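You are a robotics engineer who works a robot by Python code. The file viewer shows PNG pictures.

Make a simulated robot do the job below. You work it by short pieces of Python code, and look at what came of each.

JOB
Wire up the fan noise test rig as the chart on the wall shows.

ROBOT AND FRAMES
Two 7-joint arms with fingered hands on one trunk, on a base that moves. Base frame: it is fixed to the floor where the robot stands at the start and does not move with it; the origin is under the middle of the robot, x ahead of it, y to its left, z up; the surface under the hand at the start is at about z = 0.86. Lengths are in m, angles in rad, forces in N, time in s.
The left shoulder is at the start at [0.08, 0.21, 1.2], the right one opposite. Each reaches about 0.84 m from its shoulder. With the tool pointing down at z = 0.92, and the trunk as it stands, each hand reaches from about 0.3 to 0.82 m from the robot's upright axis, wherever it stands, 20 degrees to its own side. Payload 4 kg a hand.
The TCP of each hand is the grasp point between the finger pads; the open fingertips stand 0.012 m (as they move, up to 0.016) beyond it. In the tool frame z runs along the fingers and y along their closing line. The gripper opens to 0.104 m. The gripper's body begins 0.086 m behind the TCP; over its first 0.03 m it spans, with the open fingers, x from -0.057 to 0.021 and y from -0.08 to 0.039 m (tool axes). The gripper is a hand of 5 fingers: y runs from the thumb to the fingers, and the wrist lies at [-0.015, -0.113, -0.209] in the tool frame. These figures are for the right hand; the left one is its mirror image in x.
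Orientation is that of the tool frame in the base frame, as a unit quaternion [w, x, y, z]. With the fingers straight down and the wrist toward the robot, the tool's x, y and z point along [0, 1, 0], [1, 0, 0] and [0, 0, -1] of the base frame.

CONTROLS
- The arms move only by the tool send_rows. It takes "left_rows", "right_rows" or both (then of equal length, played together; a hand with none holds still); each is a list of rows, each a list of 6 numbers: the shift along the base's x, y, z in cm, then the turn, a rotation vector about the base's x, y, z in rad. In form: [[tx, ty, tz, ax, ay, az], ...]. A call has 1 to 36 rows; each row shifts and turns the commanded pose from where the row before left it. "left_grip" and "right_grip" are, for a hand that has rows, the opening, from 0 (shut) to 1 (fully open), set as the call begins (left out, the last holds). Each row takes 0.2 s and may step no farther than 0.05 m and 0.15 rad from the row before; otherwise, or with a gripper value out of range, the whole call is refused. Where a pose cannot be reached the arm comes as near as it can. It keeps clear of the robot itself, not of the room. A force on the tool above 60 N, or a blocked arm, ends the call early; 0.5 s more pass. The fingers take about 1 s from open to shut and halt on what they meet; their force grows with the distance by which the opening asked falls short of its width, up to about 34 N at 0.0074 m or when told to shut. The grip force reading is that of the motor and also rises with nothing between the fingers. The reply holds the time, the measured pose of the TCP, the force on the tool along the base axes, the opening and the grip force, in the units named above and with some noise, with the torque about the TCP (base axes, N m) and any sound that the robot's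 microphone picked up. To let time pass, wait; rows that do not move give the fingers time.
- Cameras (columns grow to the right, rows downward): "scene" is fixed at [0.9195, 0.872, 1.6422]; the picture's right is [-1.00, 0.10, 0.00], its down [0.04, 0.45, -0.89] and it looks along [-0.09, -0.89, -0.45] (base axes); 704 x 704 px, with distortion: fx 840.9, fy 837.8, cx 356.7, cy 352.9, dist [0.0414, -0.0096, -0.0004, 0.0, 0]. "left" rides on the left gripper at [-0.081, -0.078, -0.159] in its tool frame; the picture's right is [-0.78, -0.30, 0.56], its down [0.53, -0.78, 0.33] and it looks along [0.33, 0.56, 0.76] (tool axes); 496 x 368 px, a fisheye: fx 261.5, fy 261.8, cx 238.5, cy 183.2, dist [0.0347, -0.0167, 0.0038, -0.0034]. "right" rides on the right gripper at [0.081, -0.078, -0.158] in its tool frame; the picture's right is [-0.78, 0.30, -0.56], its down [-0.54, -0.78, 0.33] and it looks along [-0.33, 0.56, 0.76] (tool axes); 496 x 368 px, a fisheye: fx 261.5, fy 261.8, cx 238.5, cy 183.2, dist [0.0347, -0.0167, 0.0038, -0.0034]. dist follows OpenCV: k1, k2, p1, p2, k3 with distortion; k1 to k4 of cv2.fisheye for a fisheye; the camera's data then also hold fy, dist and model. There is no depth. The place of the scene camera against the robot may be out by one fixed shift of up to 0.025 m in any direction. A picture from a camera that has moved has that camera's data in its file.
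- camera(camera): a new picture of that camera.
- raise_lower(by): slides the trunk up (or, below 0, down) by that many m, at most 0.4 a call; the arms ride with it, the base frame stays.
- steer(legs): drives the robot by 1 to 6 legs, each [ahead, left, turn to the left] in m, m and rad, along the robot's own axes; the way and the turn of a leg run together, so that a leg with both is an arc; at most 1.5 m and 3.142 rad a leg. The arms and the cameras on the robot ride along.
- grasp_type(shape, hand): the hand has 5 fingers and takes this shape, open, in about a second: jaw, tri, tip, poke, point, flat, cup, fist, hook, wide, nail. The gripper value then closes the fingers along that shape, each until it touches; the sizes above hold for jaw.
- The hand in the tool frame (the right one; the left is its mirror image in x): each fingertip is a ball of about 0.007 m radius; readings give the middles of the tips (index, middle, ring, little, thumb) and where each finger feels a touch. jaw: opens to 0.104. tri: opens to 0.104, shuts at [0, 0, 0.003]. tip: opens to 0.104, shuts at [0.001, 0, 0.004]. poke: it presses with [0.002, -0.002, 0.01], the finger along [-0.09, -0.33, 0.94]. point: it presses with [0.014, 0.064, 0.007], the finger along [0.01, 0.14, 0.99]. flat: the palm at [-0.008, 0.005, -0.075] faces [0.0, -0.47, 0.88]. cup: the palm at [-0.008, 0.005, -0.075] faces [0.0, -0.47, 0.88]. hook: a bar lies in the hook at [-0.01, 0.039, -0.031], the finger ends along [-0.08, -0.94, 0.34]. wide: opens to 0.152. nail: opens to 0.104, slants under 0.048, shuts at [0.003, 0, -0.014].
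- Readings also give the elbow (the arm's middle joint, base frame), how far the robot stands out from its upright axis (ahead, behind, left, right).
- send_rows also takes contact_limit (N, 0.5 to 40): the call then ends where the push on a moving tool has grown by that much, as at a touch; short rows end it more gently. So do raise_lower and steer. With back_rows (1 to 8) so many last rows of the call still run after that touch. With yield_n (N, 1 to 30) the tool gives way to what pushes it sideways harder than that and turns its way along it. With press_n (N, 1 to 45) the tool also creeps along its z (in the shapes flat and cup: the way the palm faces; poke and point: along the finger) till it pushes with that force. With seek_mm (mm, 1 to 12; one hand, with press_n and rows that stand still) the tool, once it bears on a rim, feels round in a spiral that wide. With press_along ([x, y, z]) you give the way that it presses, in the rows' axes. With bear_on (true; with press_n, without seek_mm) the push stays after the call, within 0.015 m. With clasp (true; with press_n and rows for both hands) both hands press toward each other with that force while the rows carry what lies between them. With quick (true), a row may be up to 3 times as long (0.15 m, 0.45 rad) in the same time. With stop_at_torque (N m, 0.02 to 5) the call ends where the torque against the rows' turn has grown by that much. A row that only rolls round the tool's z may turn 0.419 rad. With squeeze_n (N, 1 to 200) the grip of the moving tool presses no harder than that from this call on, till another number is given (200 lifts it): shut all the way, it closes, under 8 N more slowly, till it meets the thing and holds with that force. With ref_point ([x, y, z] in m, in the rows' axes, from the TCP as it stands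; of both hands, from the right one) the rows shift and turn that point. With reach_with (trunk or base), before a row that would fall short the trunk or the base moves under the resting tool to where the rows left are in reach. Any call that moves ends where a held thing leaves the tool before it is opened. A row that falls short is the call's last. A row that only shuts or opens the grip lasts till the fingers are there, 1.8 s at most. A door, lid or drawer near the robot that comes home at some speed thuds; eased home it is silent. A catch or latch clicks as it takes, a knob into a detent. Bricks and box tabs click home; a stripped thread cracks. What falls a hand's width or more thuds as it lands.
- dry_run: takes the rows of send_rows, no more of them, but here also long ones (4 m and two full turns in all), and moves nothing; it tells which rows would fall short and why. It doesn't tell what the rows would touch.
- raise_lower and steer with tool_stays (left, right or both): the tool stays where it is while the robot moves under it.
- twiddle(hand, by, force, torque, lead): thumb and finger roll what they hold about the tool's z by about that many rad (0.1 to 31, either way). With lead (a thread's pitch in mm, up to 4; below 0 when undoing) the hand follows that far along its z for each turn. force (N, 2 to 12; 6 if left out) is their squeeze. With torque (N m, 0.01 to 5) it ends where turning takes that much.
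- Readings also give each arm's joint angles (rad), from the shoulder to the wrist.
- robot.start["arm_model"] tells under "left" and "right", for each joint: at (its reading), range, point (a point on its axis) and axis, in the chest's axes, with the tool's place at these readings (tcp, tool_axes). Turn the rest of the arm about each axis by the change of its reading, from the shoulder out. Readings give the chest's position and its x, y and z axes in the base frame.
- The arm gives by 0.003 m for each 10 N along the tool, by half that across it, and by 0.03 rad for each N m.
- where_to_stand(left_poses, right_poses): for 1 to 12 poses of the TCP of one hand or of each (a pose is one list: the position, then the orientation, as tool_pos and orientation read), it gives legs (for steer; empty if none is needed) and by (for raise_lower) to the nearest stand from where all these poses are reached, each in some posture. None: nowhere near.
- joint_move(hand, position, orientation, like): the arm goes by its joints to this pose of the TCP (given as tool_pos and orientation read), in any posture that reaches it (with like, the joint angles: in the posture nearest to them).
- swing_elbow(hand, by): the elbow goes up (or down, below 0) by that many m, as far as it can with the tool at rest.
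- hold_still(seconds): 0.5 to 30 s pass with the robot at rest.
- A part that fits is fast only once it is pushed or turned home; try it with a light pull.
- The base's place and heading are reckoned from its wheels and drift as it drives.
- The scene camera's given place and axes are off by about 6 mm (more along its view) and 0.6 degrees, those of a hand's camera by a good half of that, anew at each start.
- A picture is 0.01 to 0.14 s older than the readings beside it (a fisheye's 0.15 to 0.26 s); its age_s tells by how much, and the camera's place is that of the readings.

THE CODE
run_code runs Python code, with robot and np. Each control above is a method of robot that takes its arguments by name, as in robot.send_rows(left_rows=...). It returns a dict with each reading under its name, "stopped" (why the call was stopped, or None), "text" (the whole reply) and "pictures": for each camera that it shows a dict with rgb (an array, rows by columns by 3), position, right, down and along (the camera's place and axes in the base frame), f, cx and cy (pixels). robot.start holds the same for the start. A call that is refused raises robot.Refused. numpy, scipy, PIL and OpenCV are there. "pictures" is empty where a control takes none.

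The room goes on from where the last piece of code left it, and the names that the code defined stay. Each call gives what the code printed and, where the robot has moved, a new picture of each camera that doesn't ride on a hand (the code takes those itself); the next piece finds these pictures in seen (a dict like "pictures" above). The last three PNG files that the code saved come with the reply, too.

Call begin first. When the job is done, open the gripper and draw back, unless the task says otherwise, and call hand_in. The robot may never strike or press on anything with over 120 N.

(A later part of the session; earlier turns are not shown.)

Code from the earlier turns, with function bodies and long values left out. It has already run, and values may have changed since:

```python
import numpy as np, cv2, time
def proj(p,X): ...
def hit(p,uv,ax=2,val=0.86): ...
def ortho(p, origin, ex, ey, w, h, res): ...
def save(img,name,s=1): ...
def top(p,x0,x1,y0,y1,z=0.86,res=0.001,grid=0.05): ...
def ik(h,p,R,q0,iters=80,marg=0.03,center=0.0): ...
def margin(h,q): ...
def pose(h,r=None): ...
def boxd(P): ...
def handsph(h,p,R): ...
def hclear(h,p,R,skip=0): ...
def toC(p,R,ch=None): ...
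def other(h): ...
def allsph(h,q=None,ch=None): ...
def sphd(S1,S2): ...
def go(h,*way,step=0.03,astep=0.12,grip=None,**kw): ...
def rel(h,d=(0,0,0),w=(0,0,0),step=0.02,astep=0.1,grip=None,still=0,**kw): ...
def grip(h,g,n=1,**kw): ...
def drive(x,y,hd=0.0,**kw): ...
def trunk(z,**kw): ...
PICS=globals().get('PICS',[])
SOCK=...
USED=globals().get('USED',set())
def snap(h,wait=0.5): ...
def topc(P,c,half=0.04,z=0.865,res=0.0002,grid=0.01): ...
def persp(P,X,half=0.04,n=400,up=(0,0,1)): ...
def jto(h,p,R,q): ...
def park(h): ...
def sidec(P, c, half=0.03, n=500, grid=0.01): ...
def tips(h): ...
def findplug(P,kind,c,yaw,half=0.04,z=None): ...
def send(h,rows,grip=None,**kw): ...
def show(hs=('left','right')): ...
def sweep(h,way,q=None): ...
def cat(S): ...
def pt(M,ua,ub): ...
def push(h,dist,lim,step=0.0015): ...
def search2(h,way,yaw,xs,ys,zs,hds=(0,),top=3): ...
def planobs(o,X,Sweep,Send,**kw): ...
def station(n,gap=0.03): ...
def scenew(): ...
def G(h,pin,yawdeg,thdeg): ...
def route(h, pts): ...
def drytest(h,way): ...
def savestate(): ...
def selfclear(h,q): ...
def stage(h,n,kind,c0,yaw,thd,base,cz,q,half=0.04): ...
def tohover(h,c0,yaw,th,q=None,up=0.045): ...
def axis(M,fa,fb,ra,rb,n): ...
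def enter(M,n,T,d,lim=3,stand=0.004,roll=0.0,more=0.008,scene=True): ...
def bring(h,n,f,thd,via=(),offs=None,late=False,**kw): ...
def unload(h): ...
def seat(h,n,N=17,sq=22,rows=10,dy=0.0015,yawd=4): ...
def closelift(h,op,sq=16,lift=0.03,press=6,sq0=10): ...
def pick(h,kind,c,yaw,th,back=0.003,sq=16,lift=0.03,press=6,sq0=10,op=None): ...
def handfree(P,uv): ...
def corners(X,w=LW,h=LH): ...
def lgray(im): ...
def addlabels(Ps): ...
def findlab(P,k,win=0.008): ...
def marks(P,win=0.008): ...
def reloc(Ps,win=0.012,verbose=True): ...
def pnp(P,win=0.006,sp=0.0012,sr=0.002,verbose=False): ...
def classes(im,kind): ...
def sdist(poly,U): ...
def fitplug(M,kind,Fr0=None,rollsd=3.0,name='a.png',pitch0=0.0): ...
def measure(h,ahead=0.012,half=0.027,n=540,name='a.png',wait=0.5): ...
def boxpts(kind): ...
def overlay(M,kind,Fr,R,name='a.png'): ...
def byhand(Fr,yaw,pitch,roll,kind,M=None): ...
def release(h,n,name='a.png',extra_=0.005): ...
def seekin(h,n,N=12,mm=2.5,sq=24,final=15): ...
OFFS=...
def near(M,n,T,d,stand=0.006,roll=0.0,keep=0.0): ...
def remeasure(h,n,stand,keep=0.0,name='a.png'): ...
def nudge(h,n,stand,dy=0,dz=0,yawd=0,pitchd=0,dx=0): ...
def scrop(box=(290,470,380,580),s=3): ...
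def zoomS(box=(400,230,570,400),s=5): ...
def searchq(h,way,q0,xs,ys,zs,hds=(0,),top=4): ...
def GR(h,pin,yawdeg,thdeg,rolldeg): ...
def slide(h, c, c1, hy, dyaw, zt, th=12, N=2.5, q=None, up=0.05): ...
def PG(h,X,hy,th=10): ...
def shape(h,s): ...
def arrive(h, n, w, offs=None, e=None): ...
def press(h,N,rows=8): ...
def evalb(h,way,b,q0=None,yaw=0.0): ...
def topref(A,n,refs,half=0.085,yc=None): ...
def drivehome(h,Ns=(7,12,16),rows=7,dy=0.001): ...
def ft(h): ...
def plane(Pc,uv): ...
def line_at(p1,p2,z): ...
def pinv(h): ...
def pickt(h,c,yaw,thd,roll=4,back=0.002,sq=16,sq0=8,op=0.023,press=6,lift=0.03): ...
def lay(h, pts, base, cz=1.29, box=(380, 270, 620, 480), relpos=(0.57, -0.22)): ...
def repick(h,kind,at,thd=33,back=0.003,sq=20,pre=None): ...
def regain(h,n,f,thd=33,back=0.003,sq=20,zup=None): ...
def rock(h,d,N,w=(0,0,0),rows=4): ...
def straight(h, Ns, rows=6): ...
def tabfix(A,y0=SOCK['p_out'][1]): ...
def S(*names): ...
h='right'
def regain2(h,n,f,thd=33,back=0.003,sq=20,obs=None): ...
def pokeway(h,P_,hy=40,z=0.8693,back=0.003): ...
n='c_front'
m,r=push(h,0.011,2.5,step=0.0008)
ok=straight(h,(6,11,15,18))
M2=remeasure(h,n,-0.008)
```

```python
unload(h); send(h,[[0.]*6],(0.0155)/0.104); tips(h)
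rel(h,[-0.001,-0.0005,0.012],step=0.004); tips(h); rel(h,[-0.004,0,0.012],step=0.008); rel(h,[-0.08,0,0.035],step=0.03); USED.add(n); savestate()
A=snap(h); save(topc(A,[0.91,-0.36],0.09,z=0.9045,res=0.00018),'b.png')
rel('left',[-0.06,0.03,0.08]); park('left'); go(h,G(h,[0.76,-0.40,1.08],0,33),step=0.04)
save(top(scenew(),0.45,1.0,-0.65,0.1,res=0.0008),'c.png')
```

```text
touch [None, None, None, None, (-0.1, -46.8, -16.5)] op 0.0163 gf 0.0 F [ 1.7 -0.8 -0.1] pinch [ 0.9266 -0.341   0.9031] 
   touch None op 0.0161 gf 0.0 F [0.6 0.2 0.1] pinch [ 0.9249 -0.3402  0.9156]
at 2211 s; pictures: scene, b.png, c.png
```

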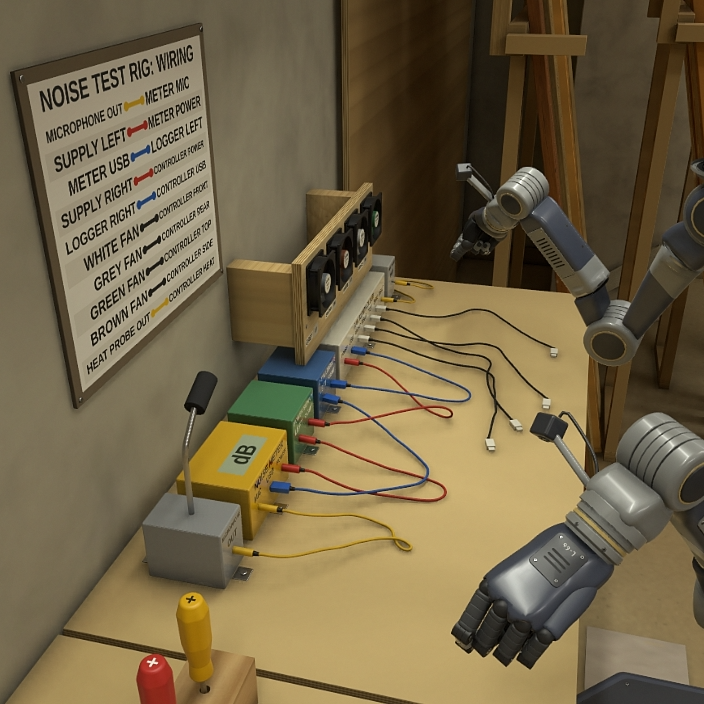

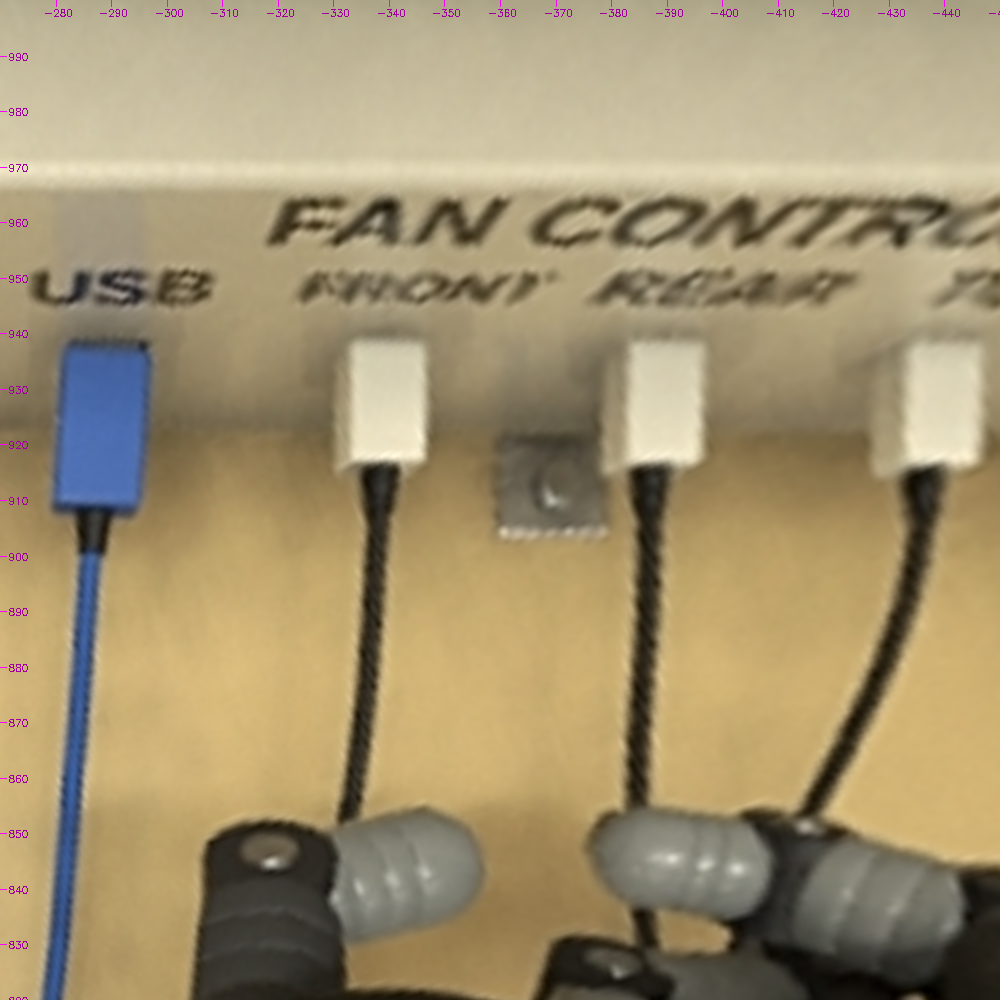

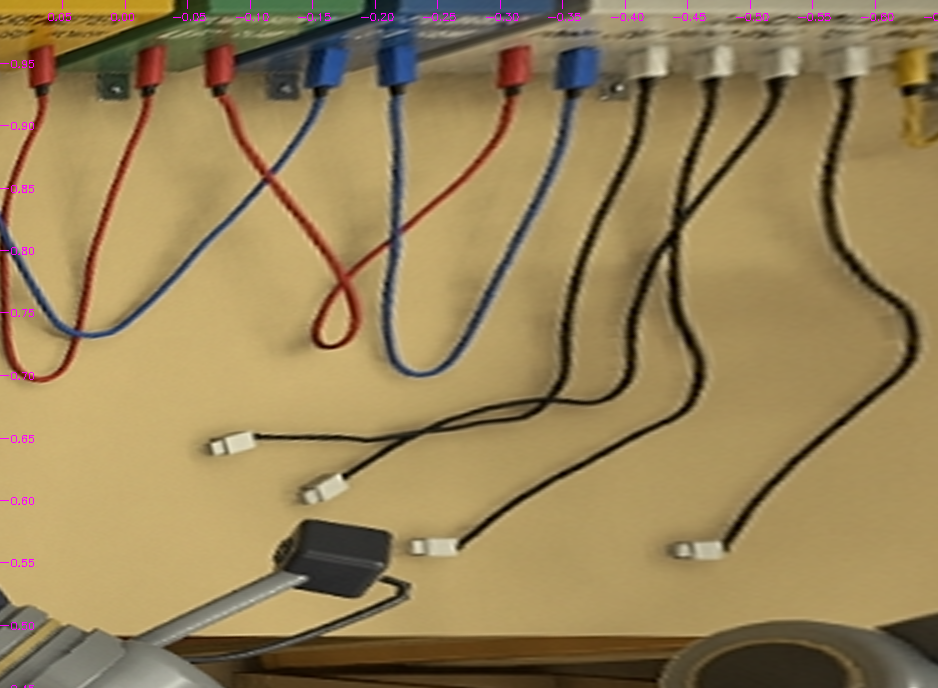

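```python
n='white'; st=station(n)-[0.002,0,0]; print(st, OFFS)
def fanway(h,c,yd,n,via):
    st=station(n)-[0.002,0,0]
    return route(h,[([c[0],c[1],0.868],yd,33),([c[0],c[1],0.897],yd,33)]+via+[(st-[0.04,0,0],0,34),(st,0,34)]), G(h,SOCK[n]-[0.014,0,-0.003],0,33)
via=[([0.67,-0.14,0.96],75,36),([0.73,-0.26,1.0],35,38),([0.80,-0.37,1.0],5,36)]
w,e=fanway(h,[0.647,-0.08],103,n,via)
o=search2(h,w+[e],np.radians(103),[0.15,0.2,0.25,0.3],[-0.15,-0.1,-0.05,0.0,0.05,0.1],[1.25,1.3,1.35],top=6)
P_,r_=handsph(h,*e); print(((boxd(P_)-r_)*1000).round(0))
```

```text
[ 0.922  -0.4135  0.9953] [(-0.05, 0.25, 0.06), (-0.06, 0.28, 0.07), (-0.08, 0.3, 0.09), (-0.06, 0.33, 0.08), (-0.09, 0.34, 0.11), (-0.08, 0.38, 0.1), (-0.1, 0.4, 0.14)]
  plan right 0.27 (0.25, -0.05, 1.3, 0.0) [ 1.34  0.58 -2.09  1.69  0.67 -0.57  0.61] [ 0.39  0.98 -0.81  0.81 -0.13 -1.26  2.05] m 0.29 q2 0.45 c 0.062
  plan right 0.27 (0.25, -0.05, 1.25, 0.0) [ 1.33  0.61 -2.01  1.84  0.66 -0.72  0.67] [ 0.39  1.02 -0.74  0.89 -0.13 -1.36  1.96] m 0.37 q2 0.44 c 0.062
  plan right 0.24 (0.3, -0.05, 1.25, 0.0) [ 1.39  0.76 -2.27  1.97  0.43 -0.61  1.  ] [ 0.56  0.93 -0.9   1.18 -0.07 -1.49  1.99] m 0.24 q2 0.61 c 0.062
  plan right 0.24 (0.25, 0.0, 1.25, 0.0) [ 1.45  0.74 -2.05  1.84  0.88 -0.66  0.51] [ 0.5   1.08 -0.85  0.85 -0.01 -1.28  1.93] m 0.24 q2 0.61 c 0.062
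  plan right 0.23 (0.2, 0.05, 1.25, 0.0) [ 1.41  0.63 -1.73  1.67  1.12 -0.85  0.13] [ 0.34  1.29 -0.72  0.27 -0.   -0.96  1.85] m 0.23 q2 0.48 c 0.062
  plan right 0.23 (0.2, 0.0, 1.25, 0.0) [ 1.29  0.56 -1.73  1.69  0.94 -0.83  0.3 ] [ 0.3   1.23 -0.68  0.41 -0.09 -1.08  1.92] m 0.38 q2 0.38 c 0.062
[ 6.  6.  5.  1. 20. 34. 48. 10. 51. 13. 24. 36. 60.  3.]
at 2211 s; pictures: none, as the robot has not moved
```

```python
drive(0.255,-0.05); trunk(1.27)
c0=np.array([0.647,-0.08]); yw=np.radians(103)
tohover(h,c0,yw,np.radians(33),o[1][2]); show()
A=snap(h); reloc([A],win=0.015); f,im=findplug(A,'fan',c0,yw,half=0.035); save(im,'a.png'); save(A['rgb'],'b.png')
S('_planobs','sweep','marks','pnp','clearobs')
```

```text
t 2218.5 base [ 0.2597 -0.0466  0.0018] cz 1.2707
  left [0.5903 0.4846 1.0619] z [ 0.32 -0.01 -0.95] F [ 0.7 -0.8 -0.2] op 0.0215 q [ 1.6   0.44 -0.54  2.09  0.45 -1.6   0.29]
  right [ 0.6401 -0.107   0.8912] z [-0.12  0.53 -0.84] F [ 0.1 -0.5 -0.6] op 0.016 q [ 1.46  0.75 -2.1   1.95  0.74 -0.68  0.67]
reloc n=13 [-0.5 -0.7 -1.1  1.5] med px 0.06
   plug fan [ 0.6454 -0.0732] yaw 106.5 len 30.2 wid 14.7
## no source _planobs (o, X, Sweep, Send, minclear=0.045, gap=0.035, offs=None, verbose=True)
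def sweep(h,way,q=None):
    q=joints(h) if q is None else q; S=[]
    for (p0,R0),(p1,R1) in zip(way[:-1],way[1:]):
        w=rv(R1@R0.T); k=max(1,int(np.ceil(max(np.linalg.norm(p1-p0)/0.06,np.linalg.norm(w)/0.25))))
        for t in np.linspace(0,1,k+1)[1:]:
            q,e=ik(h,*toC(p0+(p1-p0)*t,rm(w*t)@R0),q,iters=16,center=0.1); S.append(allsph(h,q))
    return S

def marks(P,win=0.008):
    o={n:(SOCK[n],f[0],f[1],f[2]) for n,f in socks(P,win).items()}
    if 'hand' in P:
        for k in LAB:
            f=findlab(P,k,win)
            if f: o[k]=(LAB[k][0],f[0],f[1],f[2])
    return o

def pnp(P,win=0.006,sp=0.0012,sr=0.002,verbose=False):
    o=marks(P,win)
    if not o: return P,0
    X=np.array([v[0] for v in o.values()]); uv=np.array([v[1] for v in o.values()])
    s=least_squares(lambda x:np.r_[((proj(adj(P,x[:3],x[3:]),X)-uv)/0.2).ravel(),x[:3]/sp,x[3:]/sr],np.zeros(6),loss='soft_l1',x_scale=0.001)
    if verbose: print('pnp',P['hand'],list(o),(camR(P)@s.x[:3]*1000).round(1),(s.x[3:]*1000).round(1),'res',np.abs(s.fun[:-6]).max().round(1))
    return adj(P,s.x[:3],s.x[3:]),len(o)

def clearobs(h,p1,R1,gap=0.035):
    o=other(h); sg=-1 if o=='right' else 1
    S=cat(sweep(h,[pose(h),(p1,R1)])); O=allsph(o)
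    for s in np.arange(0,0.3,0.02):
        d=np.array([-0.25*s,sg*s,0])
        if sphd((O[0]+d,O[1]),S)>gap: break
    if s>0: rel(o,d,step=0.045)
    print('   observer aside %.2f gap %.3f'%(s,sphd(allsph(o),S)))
at 2219 s; pictures: scene, a.png, b.png
```

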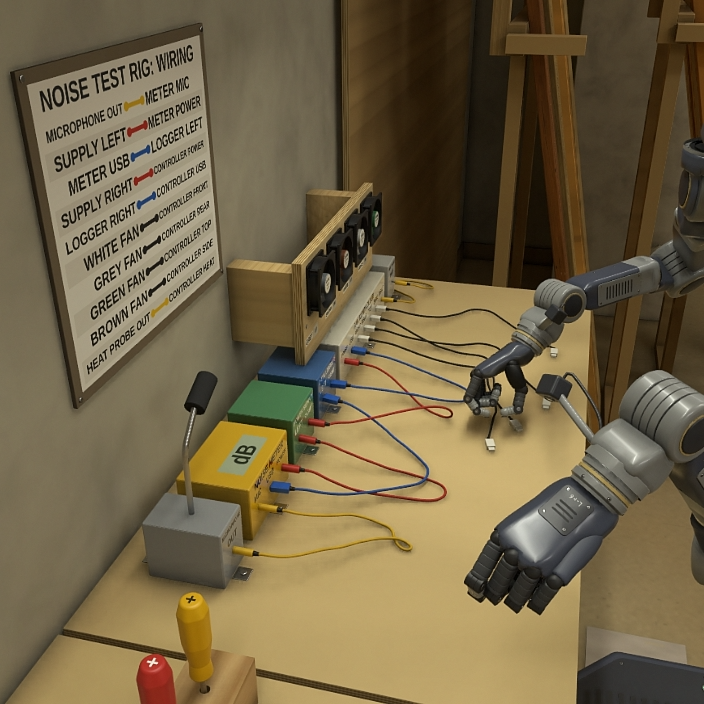

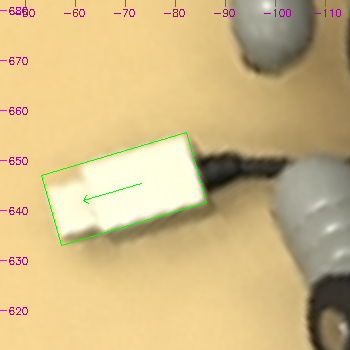

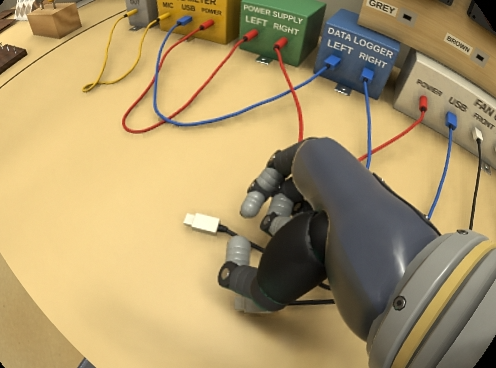

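```python
w,e=fanway(h,f[0],np.degrees(f[1]),n,via); print(drytest(h,w+[e]))
Sall=sweep(h,[pose(h)]+w+[e]); Send=Sall[-3:]
OF2=[(-0.04,0.25,0.04),(-0.05,0.25,0.06),(-0.06,0.28,0.03),(-0.06,0.28,0.07),(-0.06,0.32,0.03),(-0.08,0.3,0.09),(-0.06,0.33,0.08),(-0.08,0.38,0.04),(-0.08,0.38,0.1)]
oo=planobs('left',SOCK[n]-[0.03,0,0],cat(Send),Send[-1],offs=OF2)
for a in oo[:10]: print(round(a[0],2),a[1],a[2][:,2].round(2),a[3].round(2),a[4],a[5],'gap to whole sweep %.3f'%sphd(allsph('left',a[3]),cat(Sall)))
```

```text
True
  obs 7 4.48 [ 0.7655 -0.2464  1.0062] [-0.25 -0.89  0.39] [-0.23  0.81 -0.38  0.65  1.63 -1.31  1.41] (-0.06, 0.32, 0.03) (417, 90) socks 1
4.48 [ 0.7655 -0.2464  1.0062] [-0.25 -0.89  0.39] [-0.23  0.81 -0.38  0.65  1.63 -1.31  1.41] (-0.06, 0.32, 0.03) (417, 90) gap to whole sweep 0.007
4.55 [ 0.8151 -0.2752  1.0162] [-0.03 -0.88  0.47] [-0.31  0.78 -0.35  0.65  1.76 -0.96  1.29] (-0.06, 0.32, 0.03) (337, 120) gap to whole sweep 0.030
4.65 [ 0.7901 -0.2623  1.0014] [ 0.03 -0.98  0.19] [-0.32  0.83 -0.23  0.76  1.29 -1.29  2.02] (-0.06, 0.32, 0.03) (422, 190) gap to whole sweep -0.003
4.65 [ 0.7735 -0.2496  1.0561] [-0.07 -0.86  0.5 ] [-0.29  0.81 -0.21  0.7   1.63 -1.39  1.76] (-0.06, 0.32, 0.03) (417, 90) gap to whole sweep 0.002
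4.67 [ 0.8248 -0.2766  1.0504] [ 0.17 -0.85  0.51] [-0.35  0.77 -0.21  0.75  1.63 -1.    1.74] (-0.06, 0.32, 0.03) (337, 120) gap to whole sweep 0.018
5.06 [ 0.779  -0.2565  1.0326] [-0.23 -0.79  0.57] [-0.29  0.81 -0.32  0.54  1.87 -1.24  1.1 ] (-0.06, 0.32, 0.03) (347, 55) gap to whole sweep 0.009
5.39 [ 0.7958 -0.2652  1.0442] [ 0.13 -0.97  0.22] [-0.39  0.9  -0.    0.69  1.27 -1.44  2.29] (-0.06, 0.32, 0.03) (422, 190) gap to whole sweep 0.014
at 2219 s; pictures: scene
```

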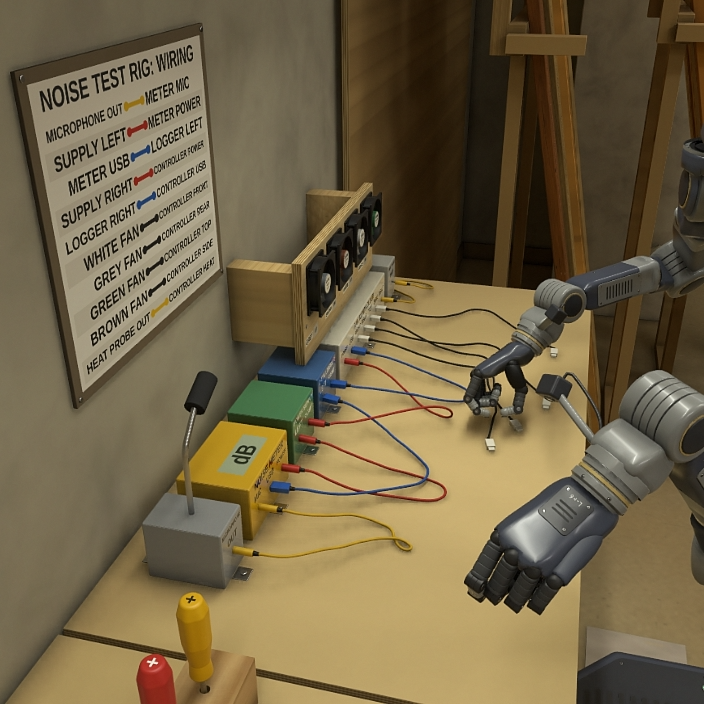

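```python
def preobs(ob,Sall,offs=((0,0.2,0.02),(0,0.26,0.03),(-0.02,0.32,0.04),(-0.04,0.4,0.06))):
    _,p,R,q=ob[:4]
    for d in offs:
        q1,er=ik('left',*toC(p+d,R),q,iters=40,center=0.05); g=sphd(allsph('left',q1),cat(Sall)); c=hclear('left',p+d,R)
        print('   wait pose',d,'err %.4f gap %.3f clear %.3f margin %.2f'%(er,g,c,margin('left',q1)))
        if er<1e-3 and g>0.045 and c>0.04 and margin('left',q1)>0.08: jto('left',p+np.array(d),R,q1); return (p,R)
OBS=preobs(oo[0],Sall); print(drytest('left',[OBS])); show()
```

```text
wait pose (0, 0.2, 0.02) err 0.0000 gap 0.082 clear 0.083 margin 0.31
True
t 2223.5 base [ 0.2592 -0.0473  0.0033] cz 1.2709
  left [ 0.7653 -0.0471  1.0266] z [-0.25 -0.89  0.39] F [-0.2  0.5 -0.3] op 0.0215 q [ 0.25  0.68 -0.4   0.94  1.58 -1.72  1.46]
  right [ 0.6406 -0.1067  0.8902] z [-0.12  0.53 -0.84] F [-0.1 -1.2 -0.5] op 0.016 q [ 1.46  0.75 -2.11  1.95  0.74 -0.69  0.67]
at 2224 s; pictures: scene
```

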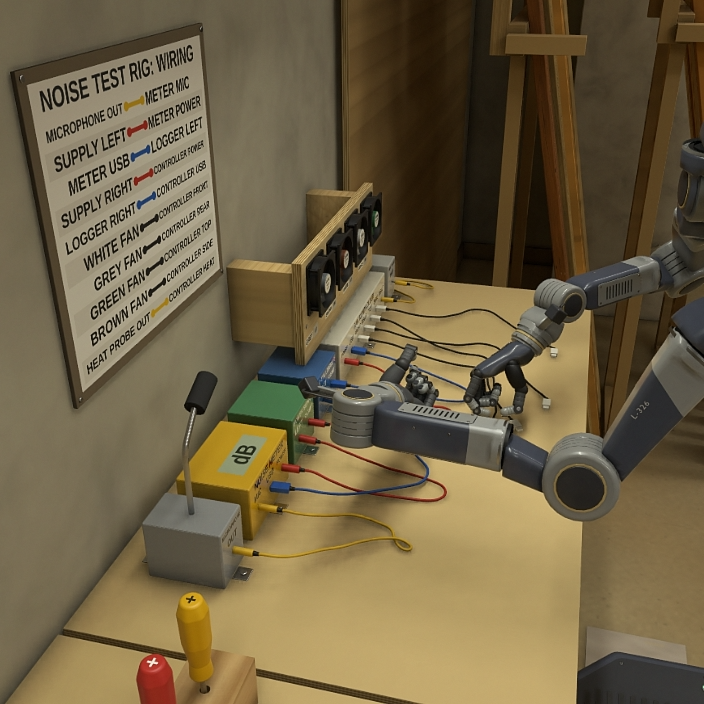

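```python
ok=pick(h,'fan',f[0],f[1],np.radians(33),sq=22,back=0.0045); print(ok)
if ok:
    r=go(h,*w[2:-1],step=0.022,astep=0.11); tips(h); A=snap(h,0.5); reloc([A],win=0.012)
    r=go(h,w[-1],step=0.012); go('left',OBS,step=0.04); M=measure(h,wait=0.6); save(np.hstack([M['A']['rgb'],M['B']['rgb']]),'b.png')
```

```text
[stopped in row 7 (right hand): contact]
   touch [(4.9, 7.0, -12.9), None, (-33.8, 24.7, -29.6), None, (0.4, -11.5, -13.6)] op 0.0127 gf 9.6 F [-0.6 -0.1  5.9] pinch [ 0.6459 -0.077   0.8673] 
   touch [(2.6, 5.9, -11.0), None, None, None, (0.6, -8.3, -12.4)] op 0.008 gf 9.8 F [-0.3 -0.2  0. ] pinch [ 0.6465 -0.0778  0.896 ] 
True
   touch [(2.8, 5.6, -11.7), None, None, None, (0.5, -7.6, -12.0)] op 0.008 gf 9.7 F [ 0.9 -0.   0.3] pinch [ 0.8837 -0.4119  0.9942] 
reloc n=7 [ 0.2 -0.4  0.5 -0.7] med px 0.11
   touch [(3.2, 5.7, -10.6), None, None, None, (0.5, -7.2, -12.2)] op 0.008 gf 9.7 F [ 0.1 -0.   0.1] pinch [ 0.9205 -0.4152  0.9958] 
   marks seen 1 4 c [ 0.9325 -0.4152  0.9928]
at 2241 s; pictures: scene, a.png, b.png
```

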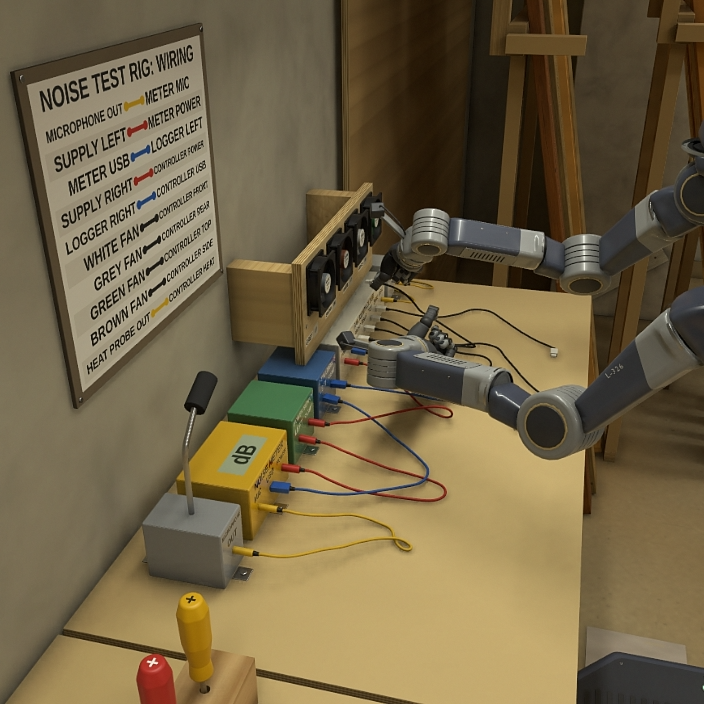

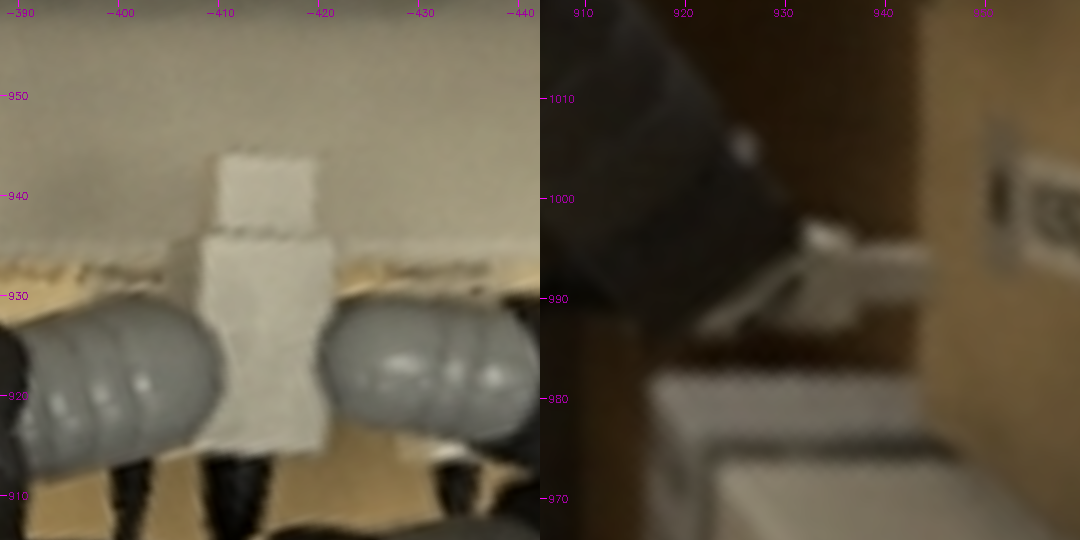

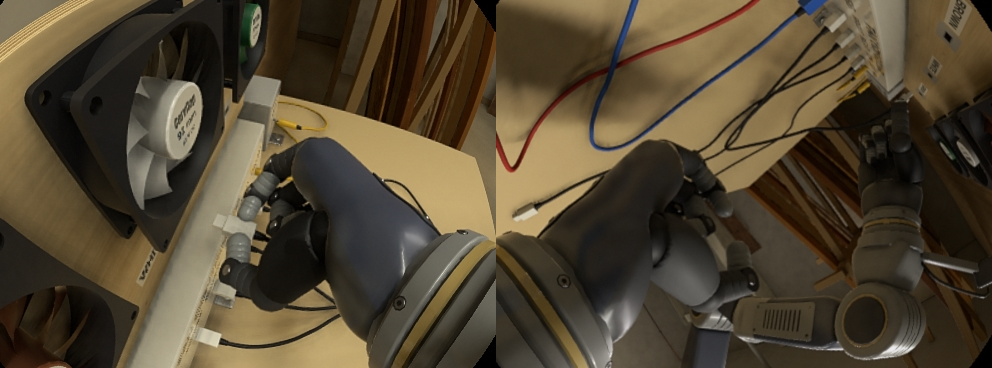

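```python
Fr=pt(M,(252,238),(853,279)); T,d,roll=byhand(Fr,-0.8,0.5,0,'fan',M)
def facec(P,c,half=0.02,n=500):
    res=2*half/n; im=ortho(P,[c[0],c[1]+half,c[2]+half],[0,-1,0],[0,0,-1],2*half,2*half,res).copy()
    for sy,sz in ((0.005,0.0025),):
        a=(int(round((half-sy)/res)),int(round((half-sz)/res))); b=(int(round((half+sy)/res)),int(round((half+sz)/res))); cv2.rectangle(im,a,b,(0,255,0),1)
    return im
save(np.hstack([facec(A,SOCK[n]),facec(M['B'],SOCK[n])]),'a.png'); print(marks(A).keys(),marks(M['B']).keys(),marks(M['A']).keys())
```

```text
pt [ 0.9362 -0.4137  0.992 ] [array([-0.5, -0.1]), array([-0.2,  0.2])]
dict_keys(['brown', 'white', 'green', 'c_fronta', 'c_frontb', 'whitea', 'greena']) dict_keys(['brown', 'white', 'whitea', 'greena']) dict_keys(['green'])
at 2241 s; pictures: b.png, a.png
```

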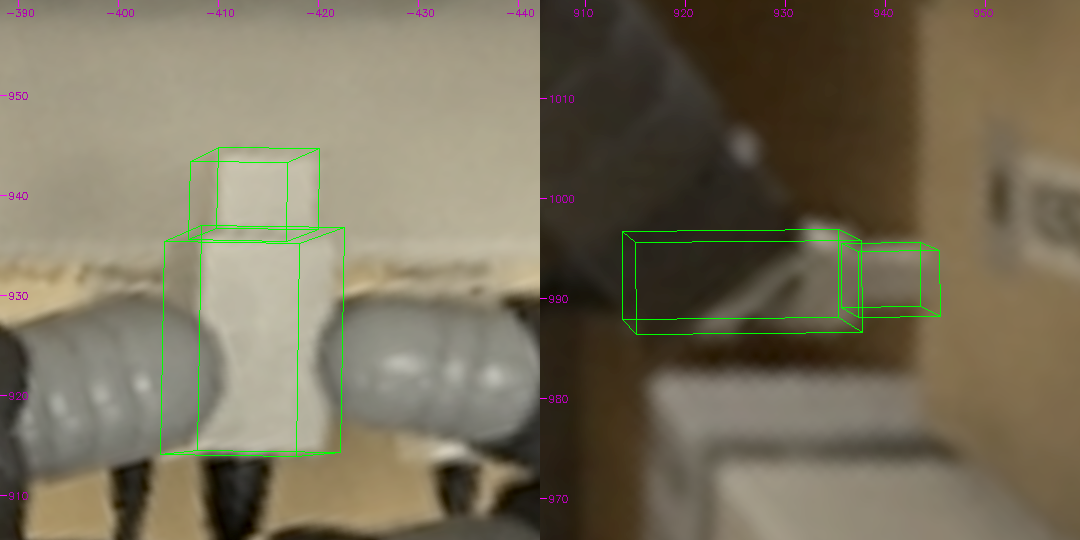

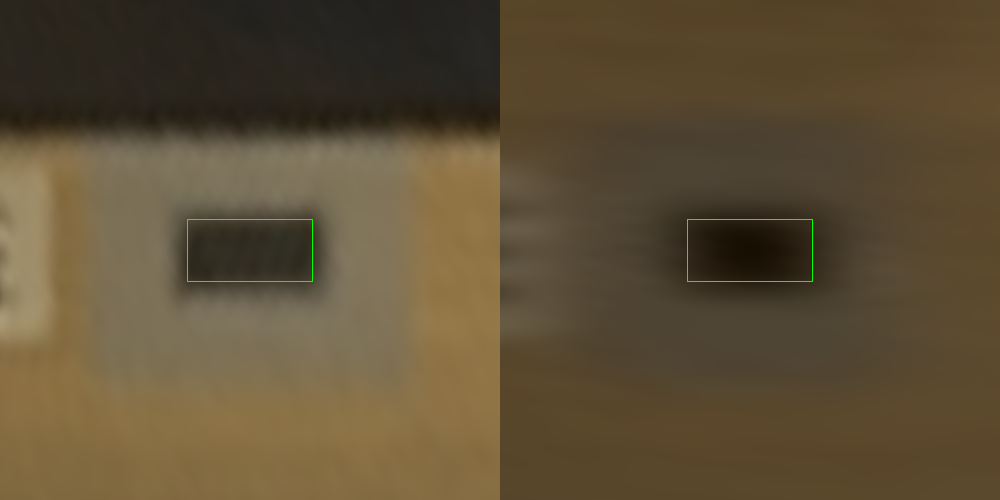

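```python
T,d,roll=byhand(Fr+[-0.0004,0.0003,0.0003],-0.8,0.3,0,'fan'); M2=near(M,n,T,d,stand=0.005)
save(np.hstack([sidec(M2['B'],SOCK[n]+[-0.04,0,0.06],0.11,660,grid=0.02),zoomS((340,180,450,290),6)]),'b.png')
```

```text
pitch 0.3 yaw -0.8 new tilt 33.8 clear 0.004
   observer aside 0.00 gap 0.092
   arrival error [-1.  -0.2 -1.2]
   touch [(2.4, 6.0, -10.6), None, None, None, (1.5, -8.1, -12.7)] op 0.008 gf 10.5 F [ 0.2  0.3 -0. ] pinch [ 0.9457 -0.4151  0.9949] 
   marks 0 3
at 2243 s; pictures: scene, a.png, b.png
```

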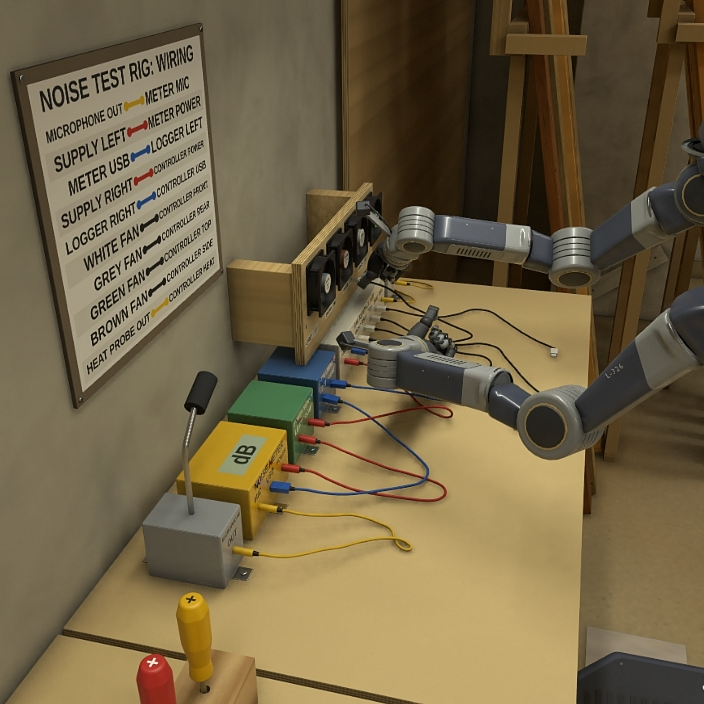

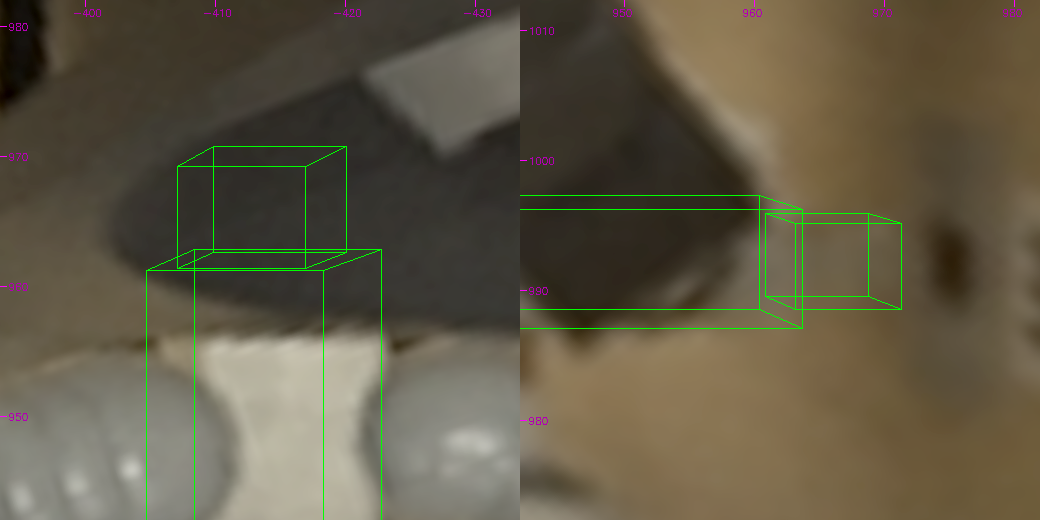

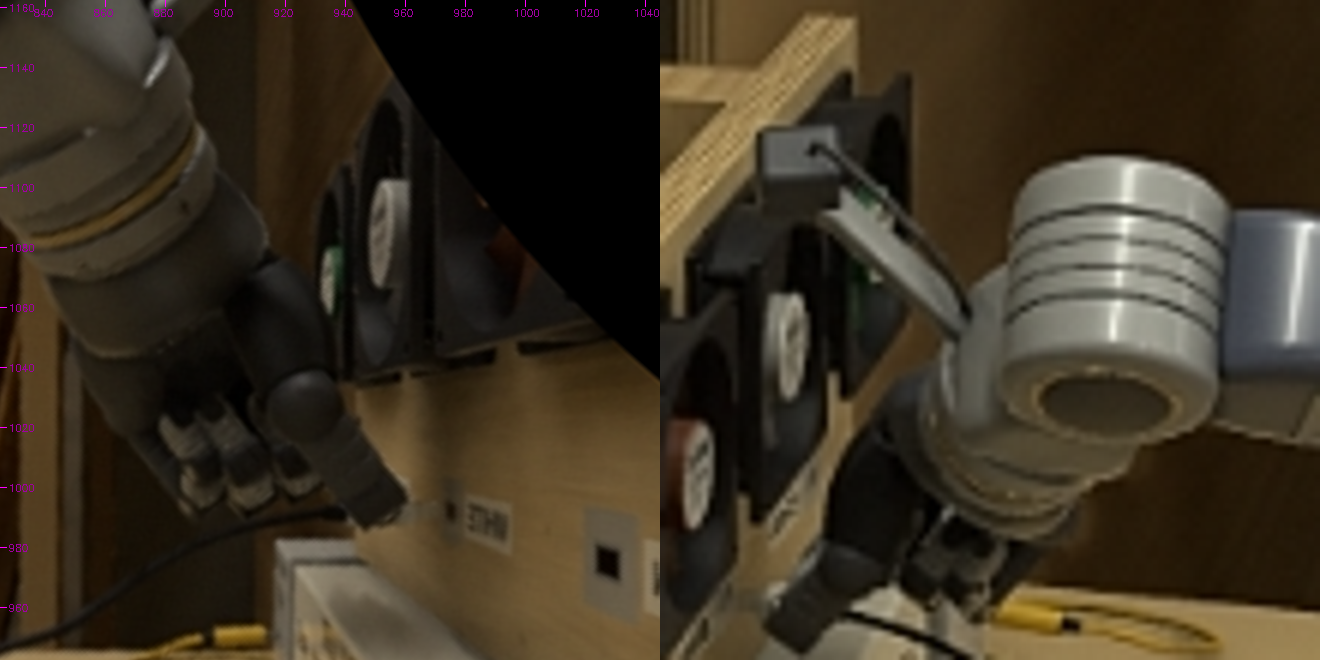

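```python
def enh(im):
    x=im.astype(float); g=x[:,:,2]-0.45*x[:,:,0]; lo,hi=np.percentile(g,[2,99]); return np.repeat((np.clip((g-lo)/(hi-lo),0,1)*255).astype(np.uint8)[:,:,None],3,2)
def sidee(M,n,name='a.png'):
    im=sidec(M['B'],M['c'],M['half'],M['n'],grid=1); res=2*M['half']/M['n']; E=enh(im).copy()
    for z in (SOCK[n][2]-0.0025,SOCK[n][2]+0.0025,SOCK[n][2]-0.0045,SOCK[n][2]+0.0045):
        v=int(round((M['c'][2]+M['half']-z)/res)); 
        for u in range(0,M['n'],16): cv2.line(E,(u,v),(u+4,v),(0,255,0) if abs(z-SOCK[n][2])<0.003 else (255,128,0),1)
    return E
raw=[P for P in PICS if P['hand']=='right'][-2]
print((M['A']['position']-raw['position'])*1000, proj(M['A'],Fr),proj(raw,Fr), hit(raw,proj(M['A'],Fr),2,Fr[2])-Fr)
save(sidee(M2,n),'a.png')
```

```text
[ 1.0674  1.4538 -1.0706] [[224.1467 223.573 ]] [[221.9351 225.7603]] [[-0.0009 -0.0021  0.    ]]
at 2243 s; pictures: a.png
```

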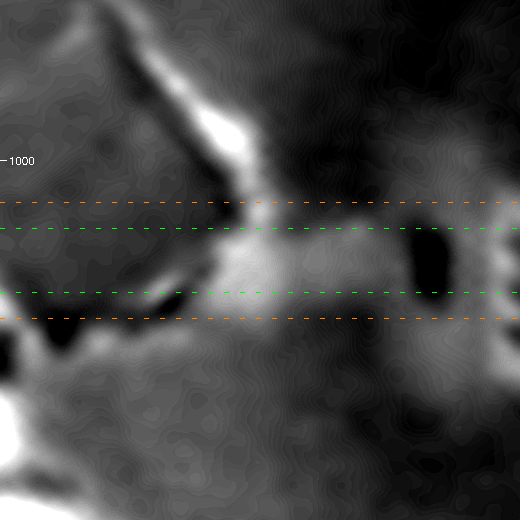

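```python
rel(h,[0,0.0007,0.0005],still=2); tips(h); m,r=push(h,0.011,2.5,step=0.0008); M2=remeasure(h,n,0.005-m); save(sidee(M2,n),'b.png')
```

```text
touch [(3.1, 6.2, -11.4), None, None, None, (2.0, -8.0, -12.1)] op 0.008 gf 10.1 F [-0.   0.4 -0.1] pinch [ 0.9468 -0.4136  0.9973] 
   [stopped in row 11 (right hand): contact]
   moved [ 6.6 -0.9 -1.8]
   touch [(2.6, 6.4, -9.2), None, None, None, (0.9, -7.5, -11.9)] op 0.0079 gf 13.6 F [-1.  -0.6 -0.3] pinch [ 0.9534 -0.4145  0.9955] 
   touch [(2.2, 5.7, -10.7), None, None, None, (2.0, -7.8, -12.3)] op 0.0081 gf 10.0 F [-0.6  0.3  0.2] pinch [ 0.9532 -0.4147  0.9953] 
   marks 0 2
at 2248 s; pictures: scene, a.png, b.png
```

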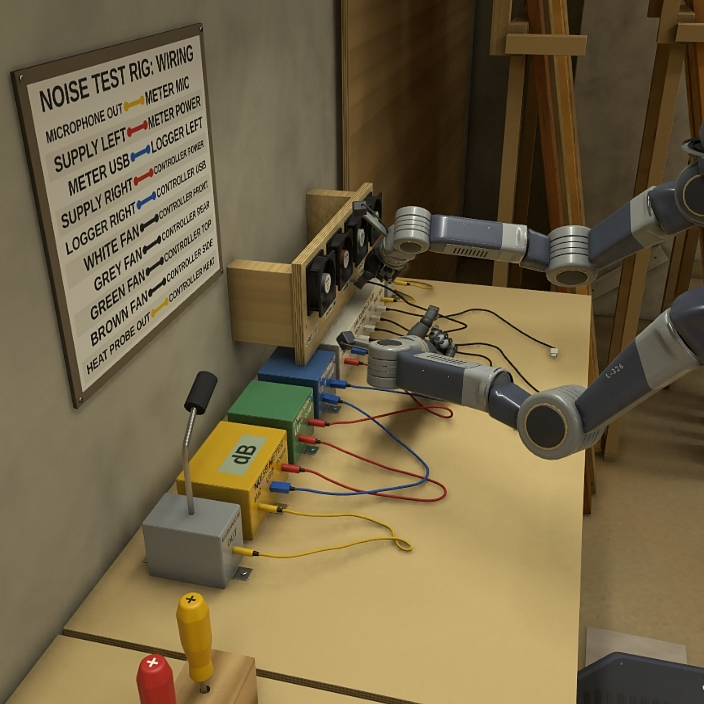

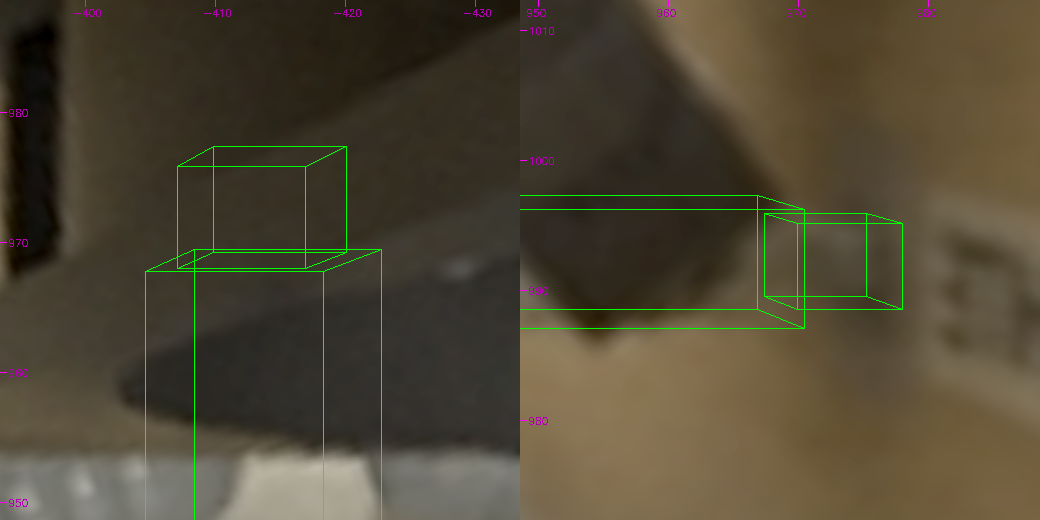

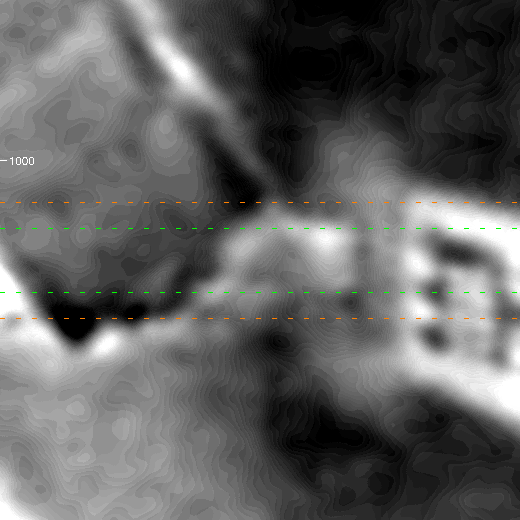

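```python
grip(h,0.0,squeeze_n=24); ok=straight(h,(6,11,15,18)); print(ok); M2=remeasure(h,n,-0.008)
save(np.hstack([sidec(M2['B'],SOCK[n]+[-0.04,0,0.06],0.11,660,grid=0.02),zoomS((340,180,450,290),6)]),'b.png')
```

```text
N 6 moved [2.  1.6 1. ]
   touch [(-0.8, 5.3, -8.6), None, None, None, (-0.2, -7.6, -10.6)] op 0.0078 gf 24.0 F [-3.3  0.1 -0.1] pinch [ 0.9551 -0.4134  0.9961] 
   N 11 moved [ 3.2 -1.1 -1.1]
   touch [(0.4, 6.2, -8.3), None, None, None, (-1.5, -8.1, -9.8)] op 0.0079 gf 23.5 F [-7.7  0.4  0.2] pinch [ 0.9582 -0.4145  0.995 ] 
   [heard: snap]
   N 15 moved [ 4.2 -0.9 -0.5]
   touch [(0.2, 6.6, -9.9), None, None, None, (-0.7, -8.5, -10.3)] op 0.0079 gf 24.4 F [-10.3  -0.1   0. ] pinch [ 0.9624 -0.4154  0.9945] HEARD snap
True
   touch [(0.5, 5.4, -9.6), None, None, None, (-0.4, -8.1, -9.7)] op 0.0079 gf 24.0 F [-10.   -0.9  -0.3] pinch [ 0.9623 -0.4153  0.9946] 
   marks 0 0
at 2253 s; pictures: scene, a.png, b.png
```

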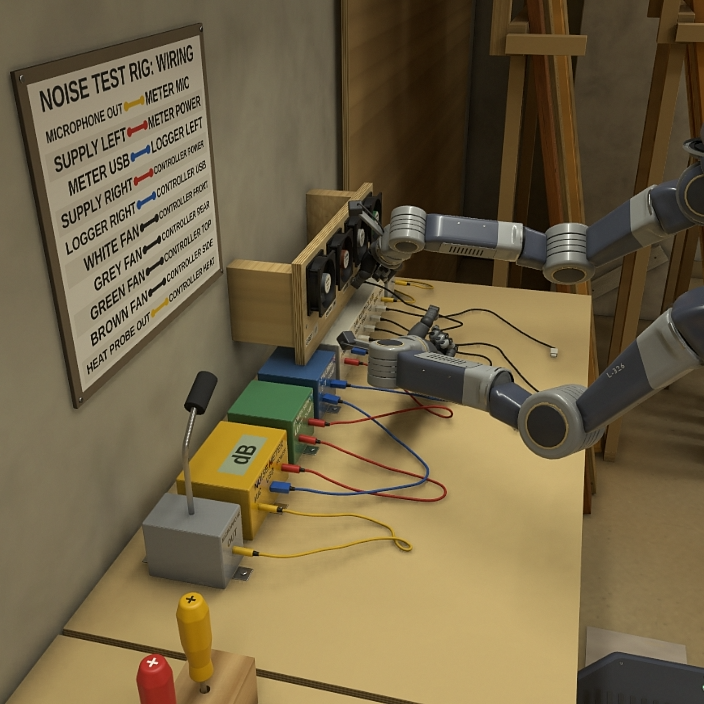

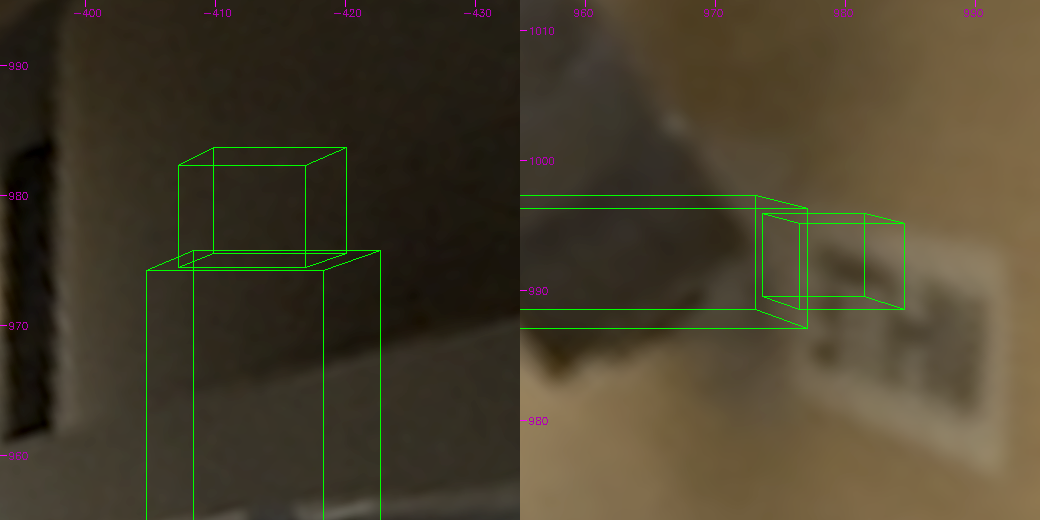

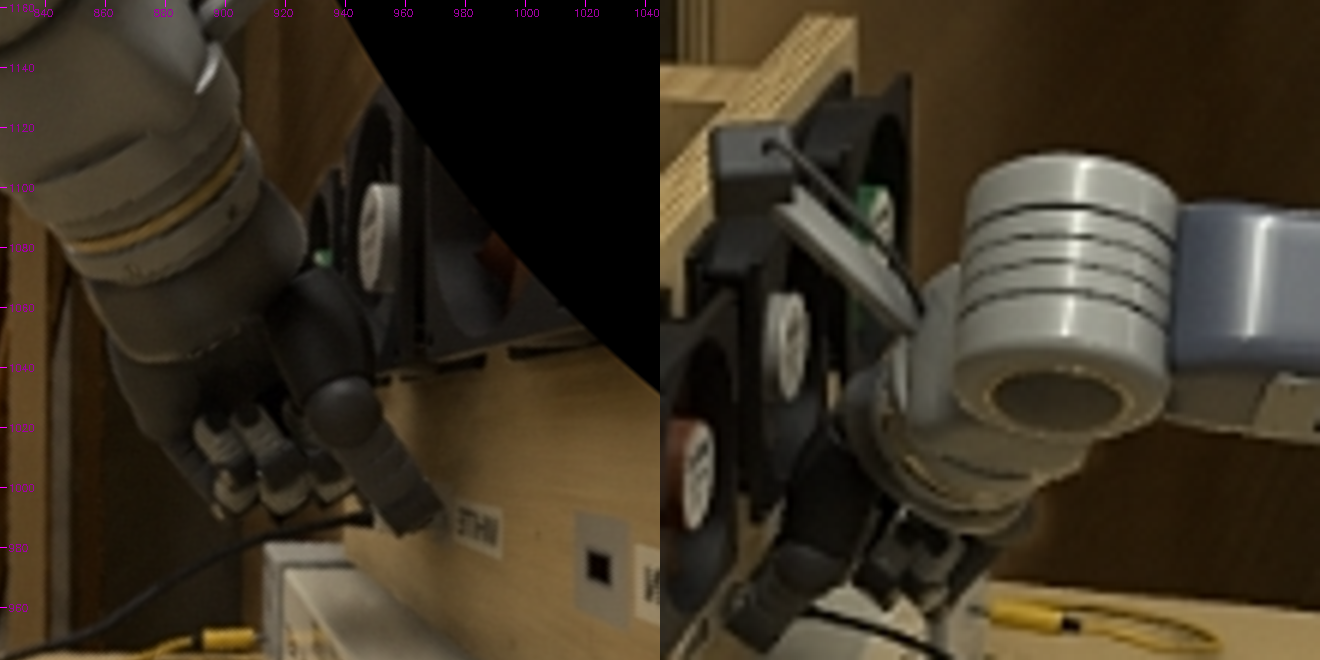

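```python
def releasef(h,n,name='a.png'):
    unload(h); grip(h,0.021/0.104,n=1)
    rel(h,[-0.02,0,0.015],step=0.006); rel(h,[-0.08,0,0.035],step=0.03); USED.add(n); savestate()
    A=snap(h); B=snap(other(h),0); c=SOCK[n]-[0.012,0,0]
    save(np.hstack([persp(A,c,0.04,400),sidec(pnp(B)[0],c,0.03,400)]),name)
releasef(h,n)
rel('left',[-0.03,0.22,0.05],step=0.04); rel(h,[-0.08,-0.05,0.05],step=0.04)
save(zoomS((340,230,600,480),4),'b.png')
```

```text
at 2262 s; pictures: scene, a.png, b.png
```

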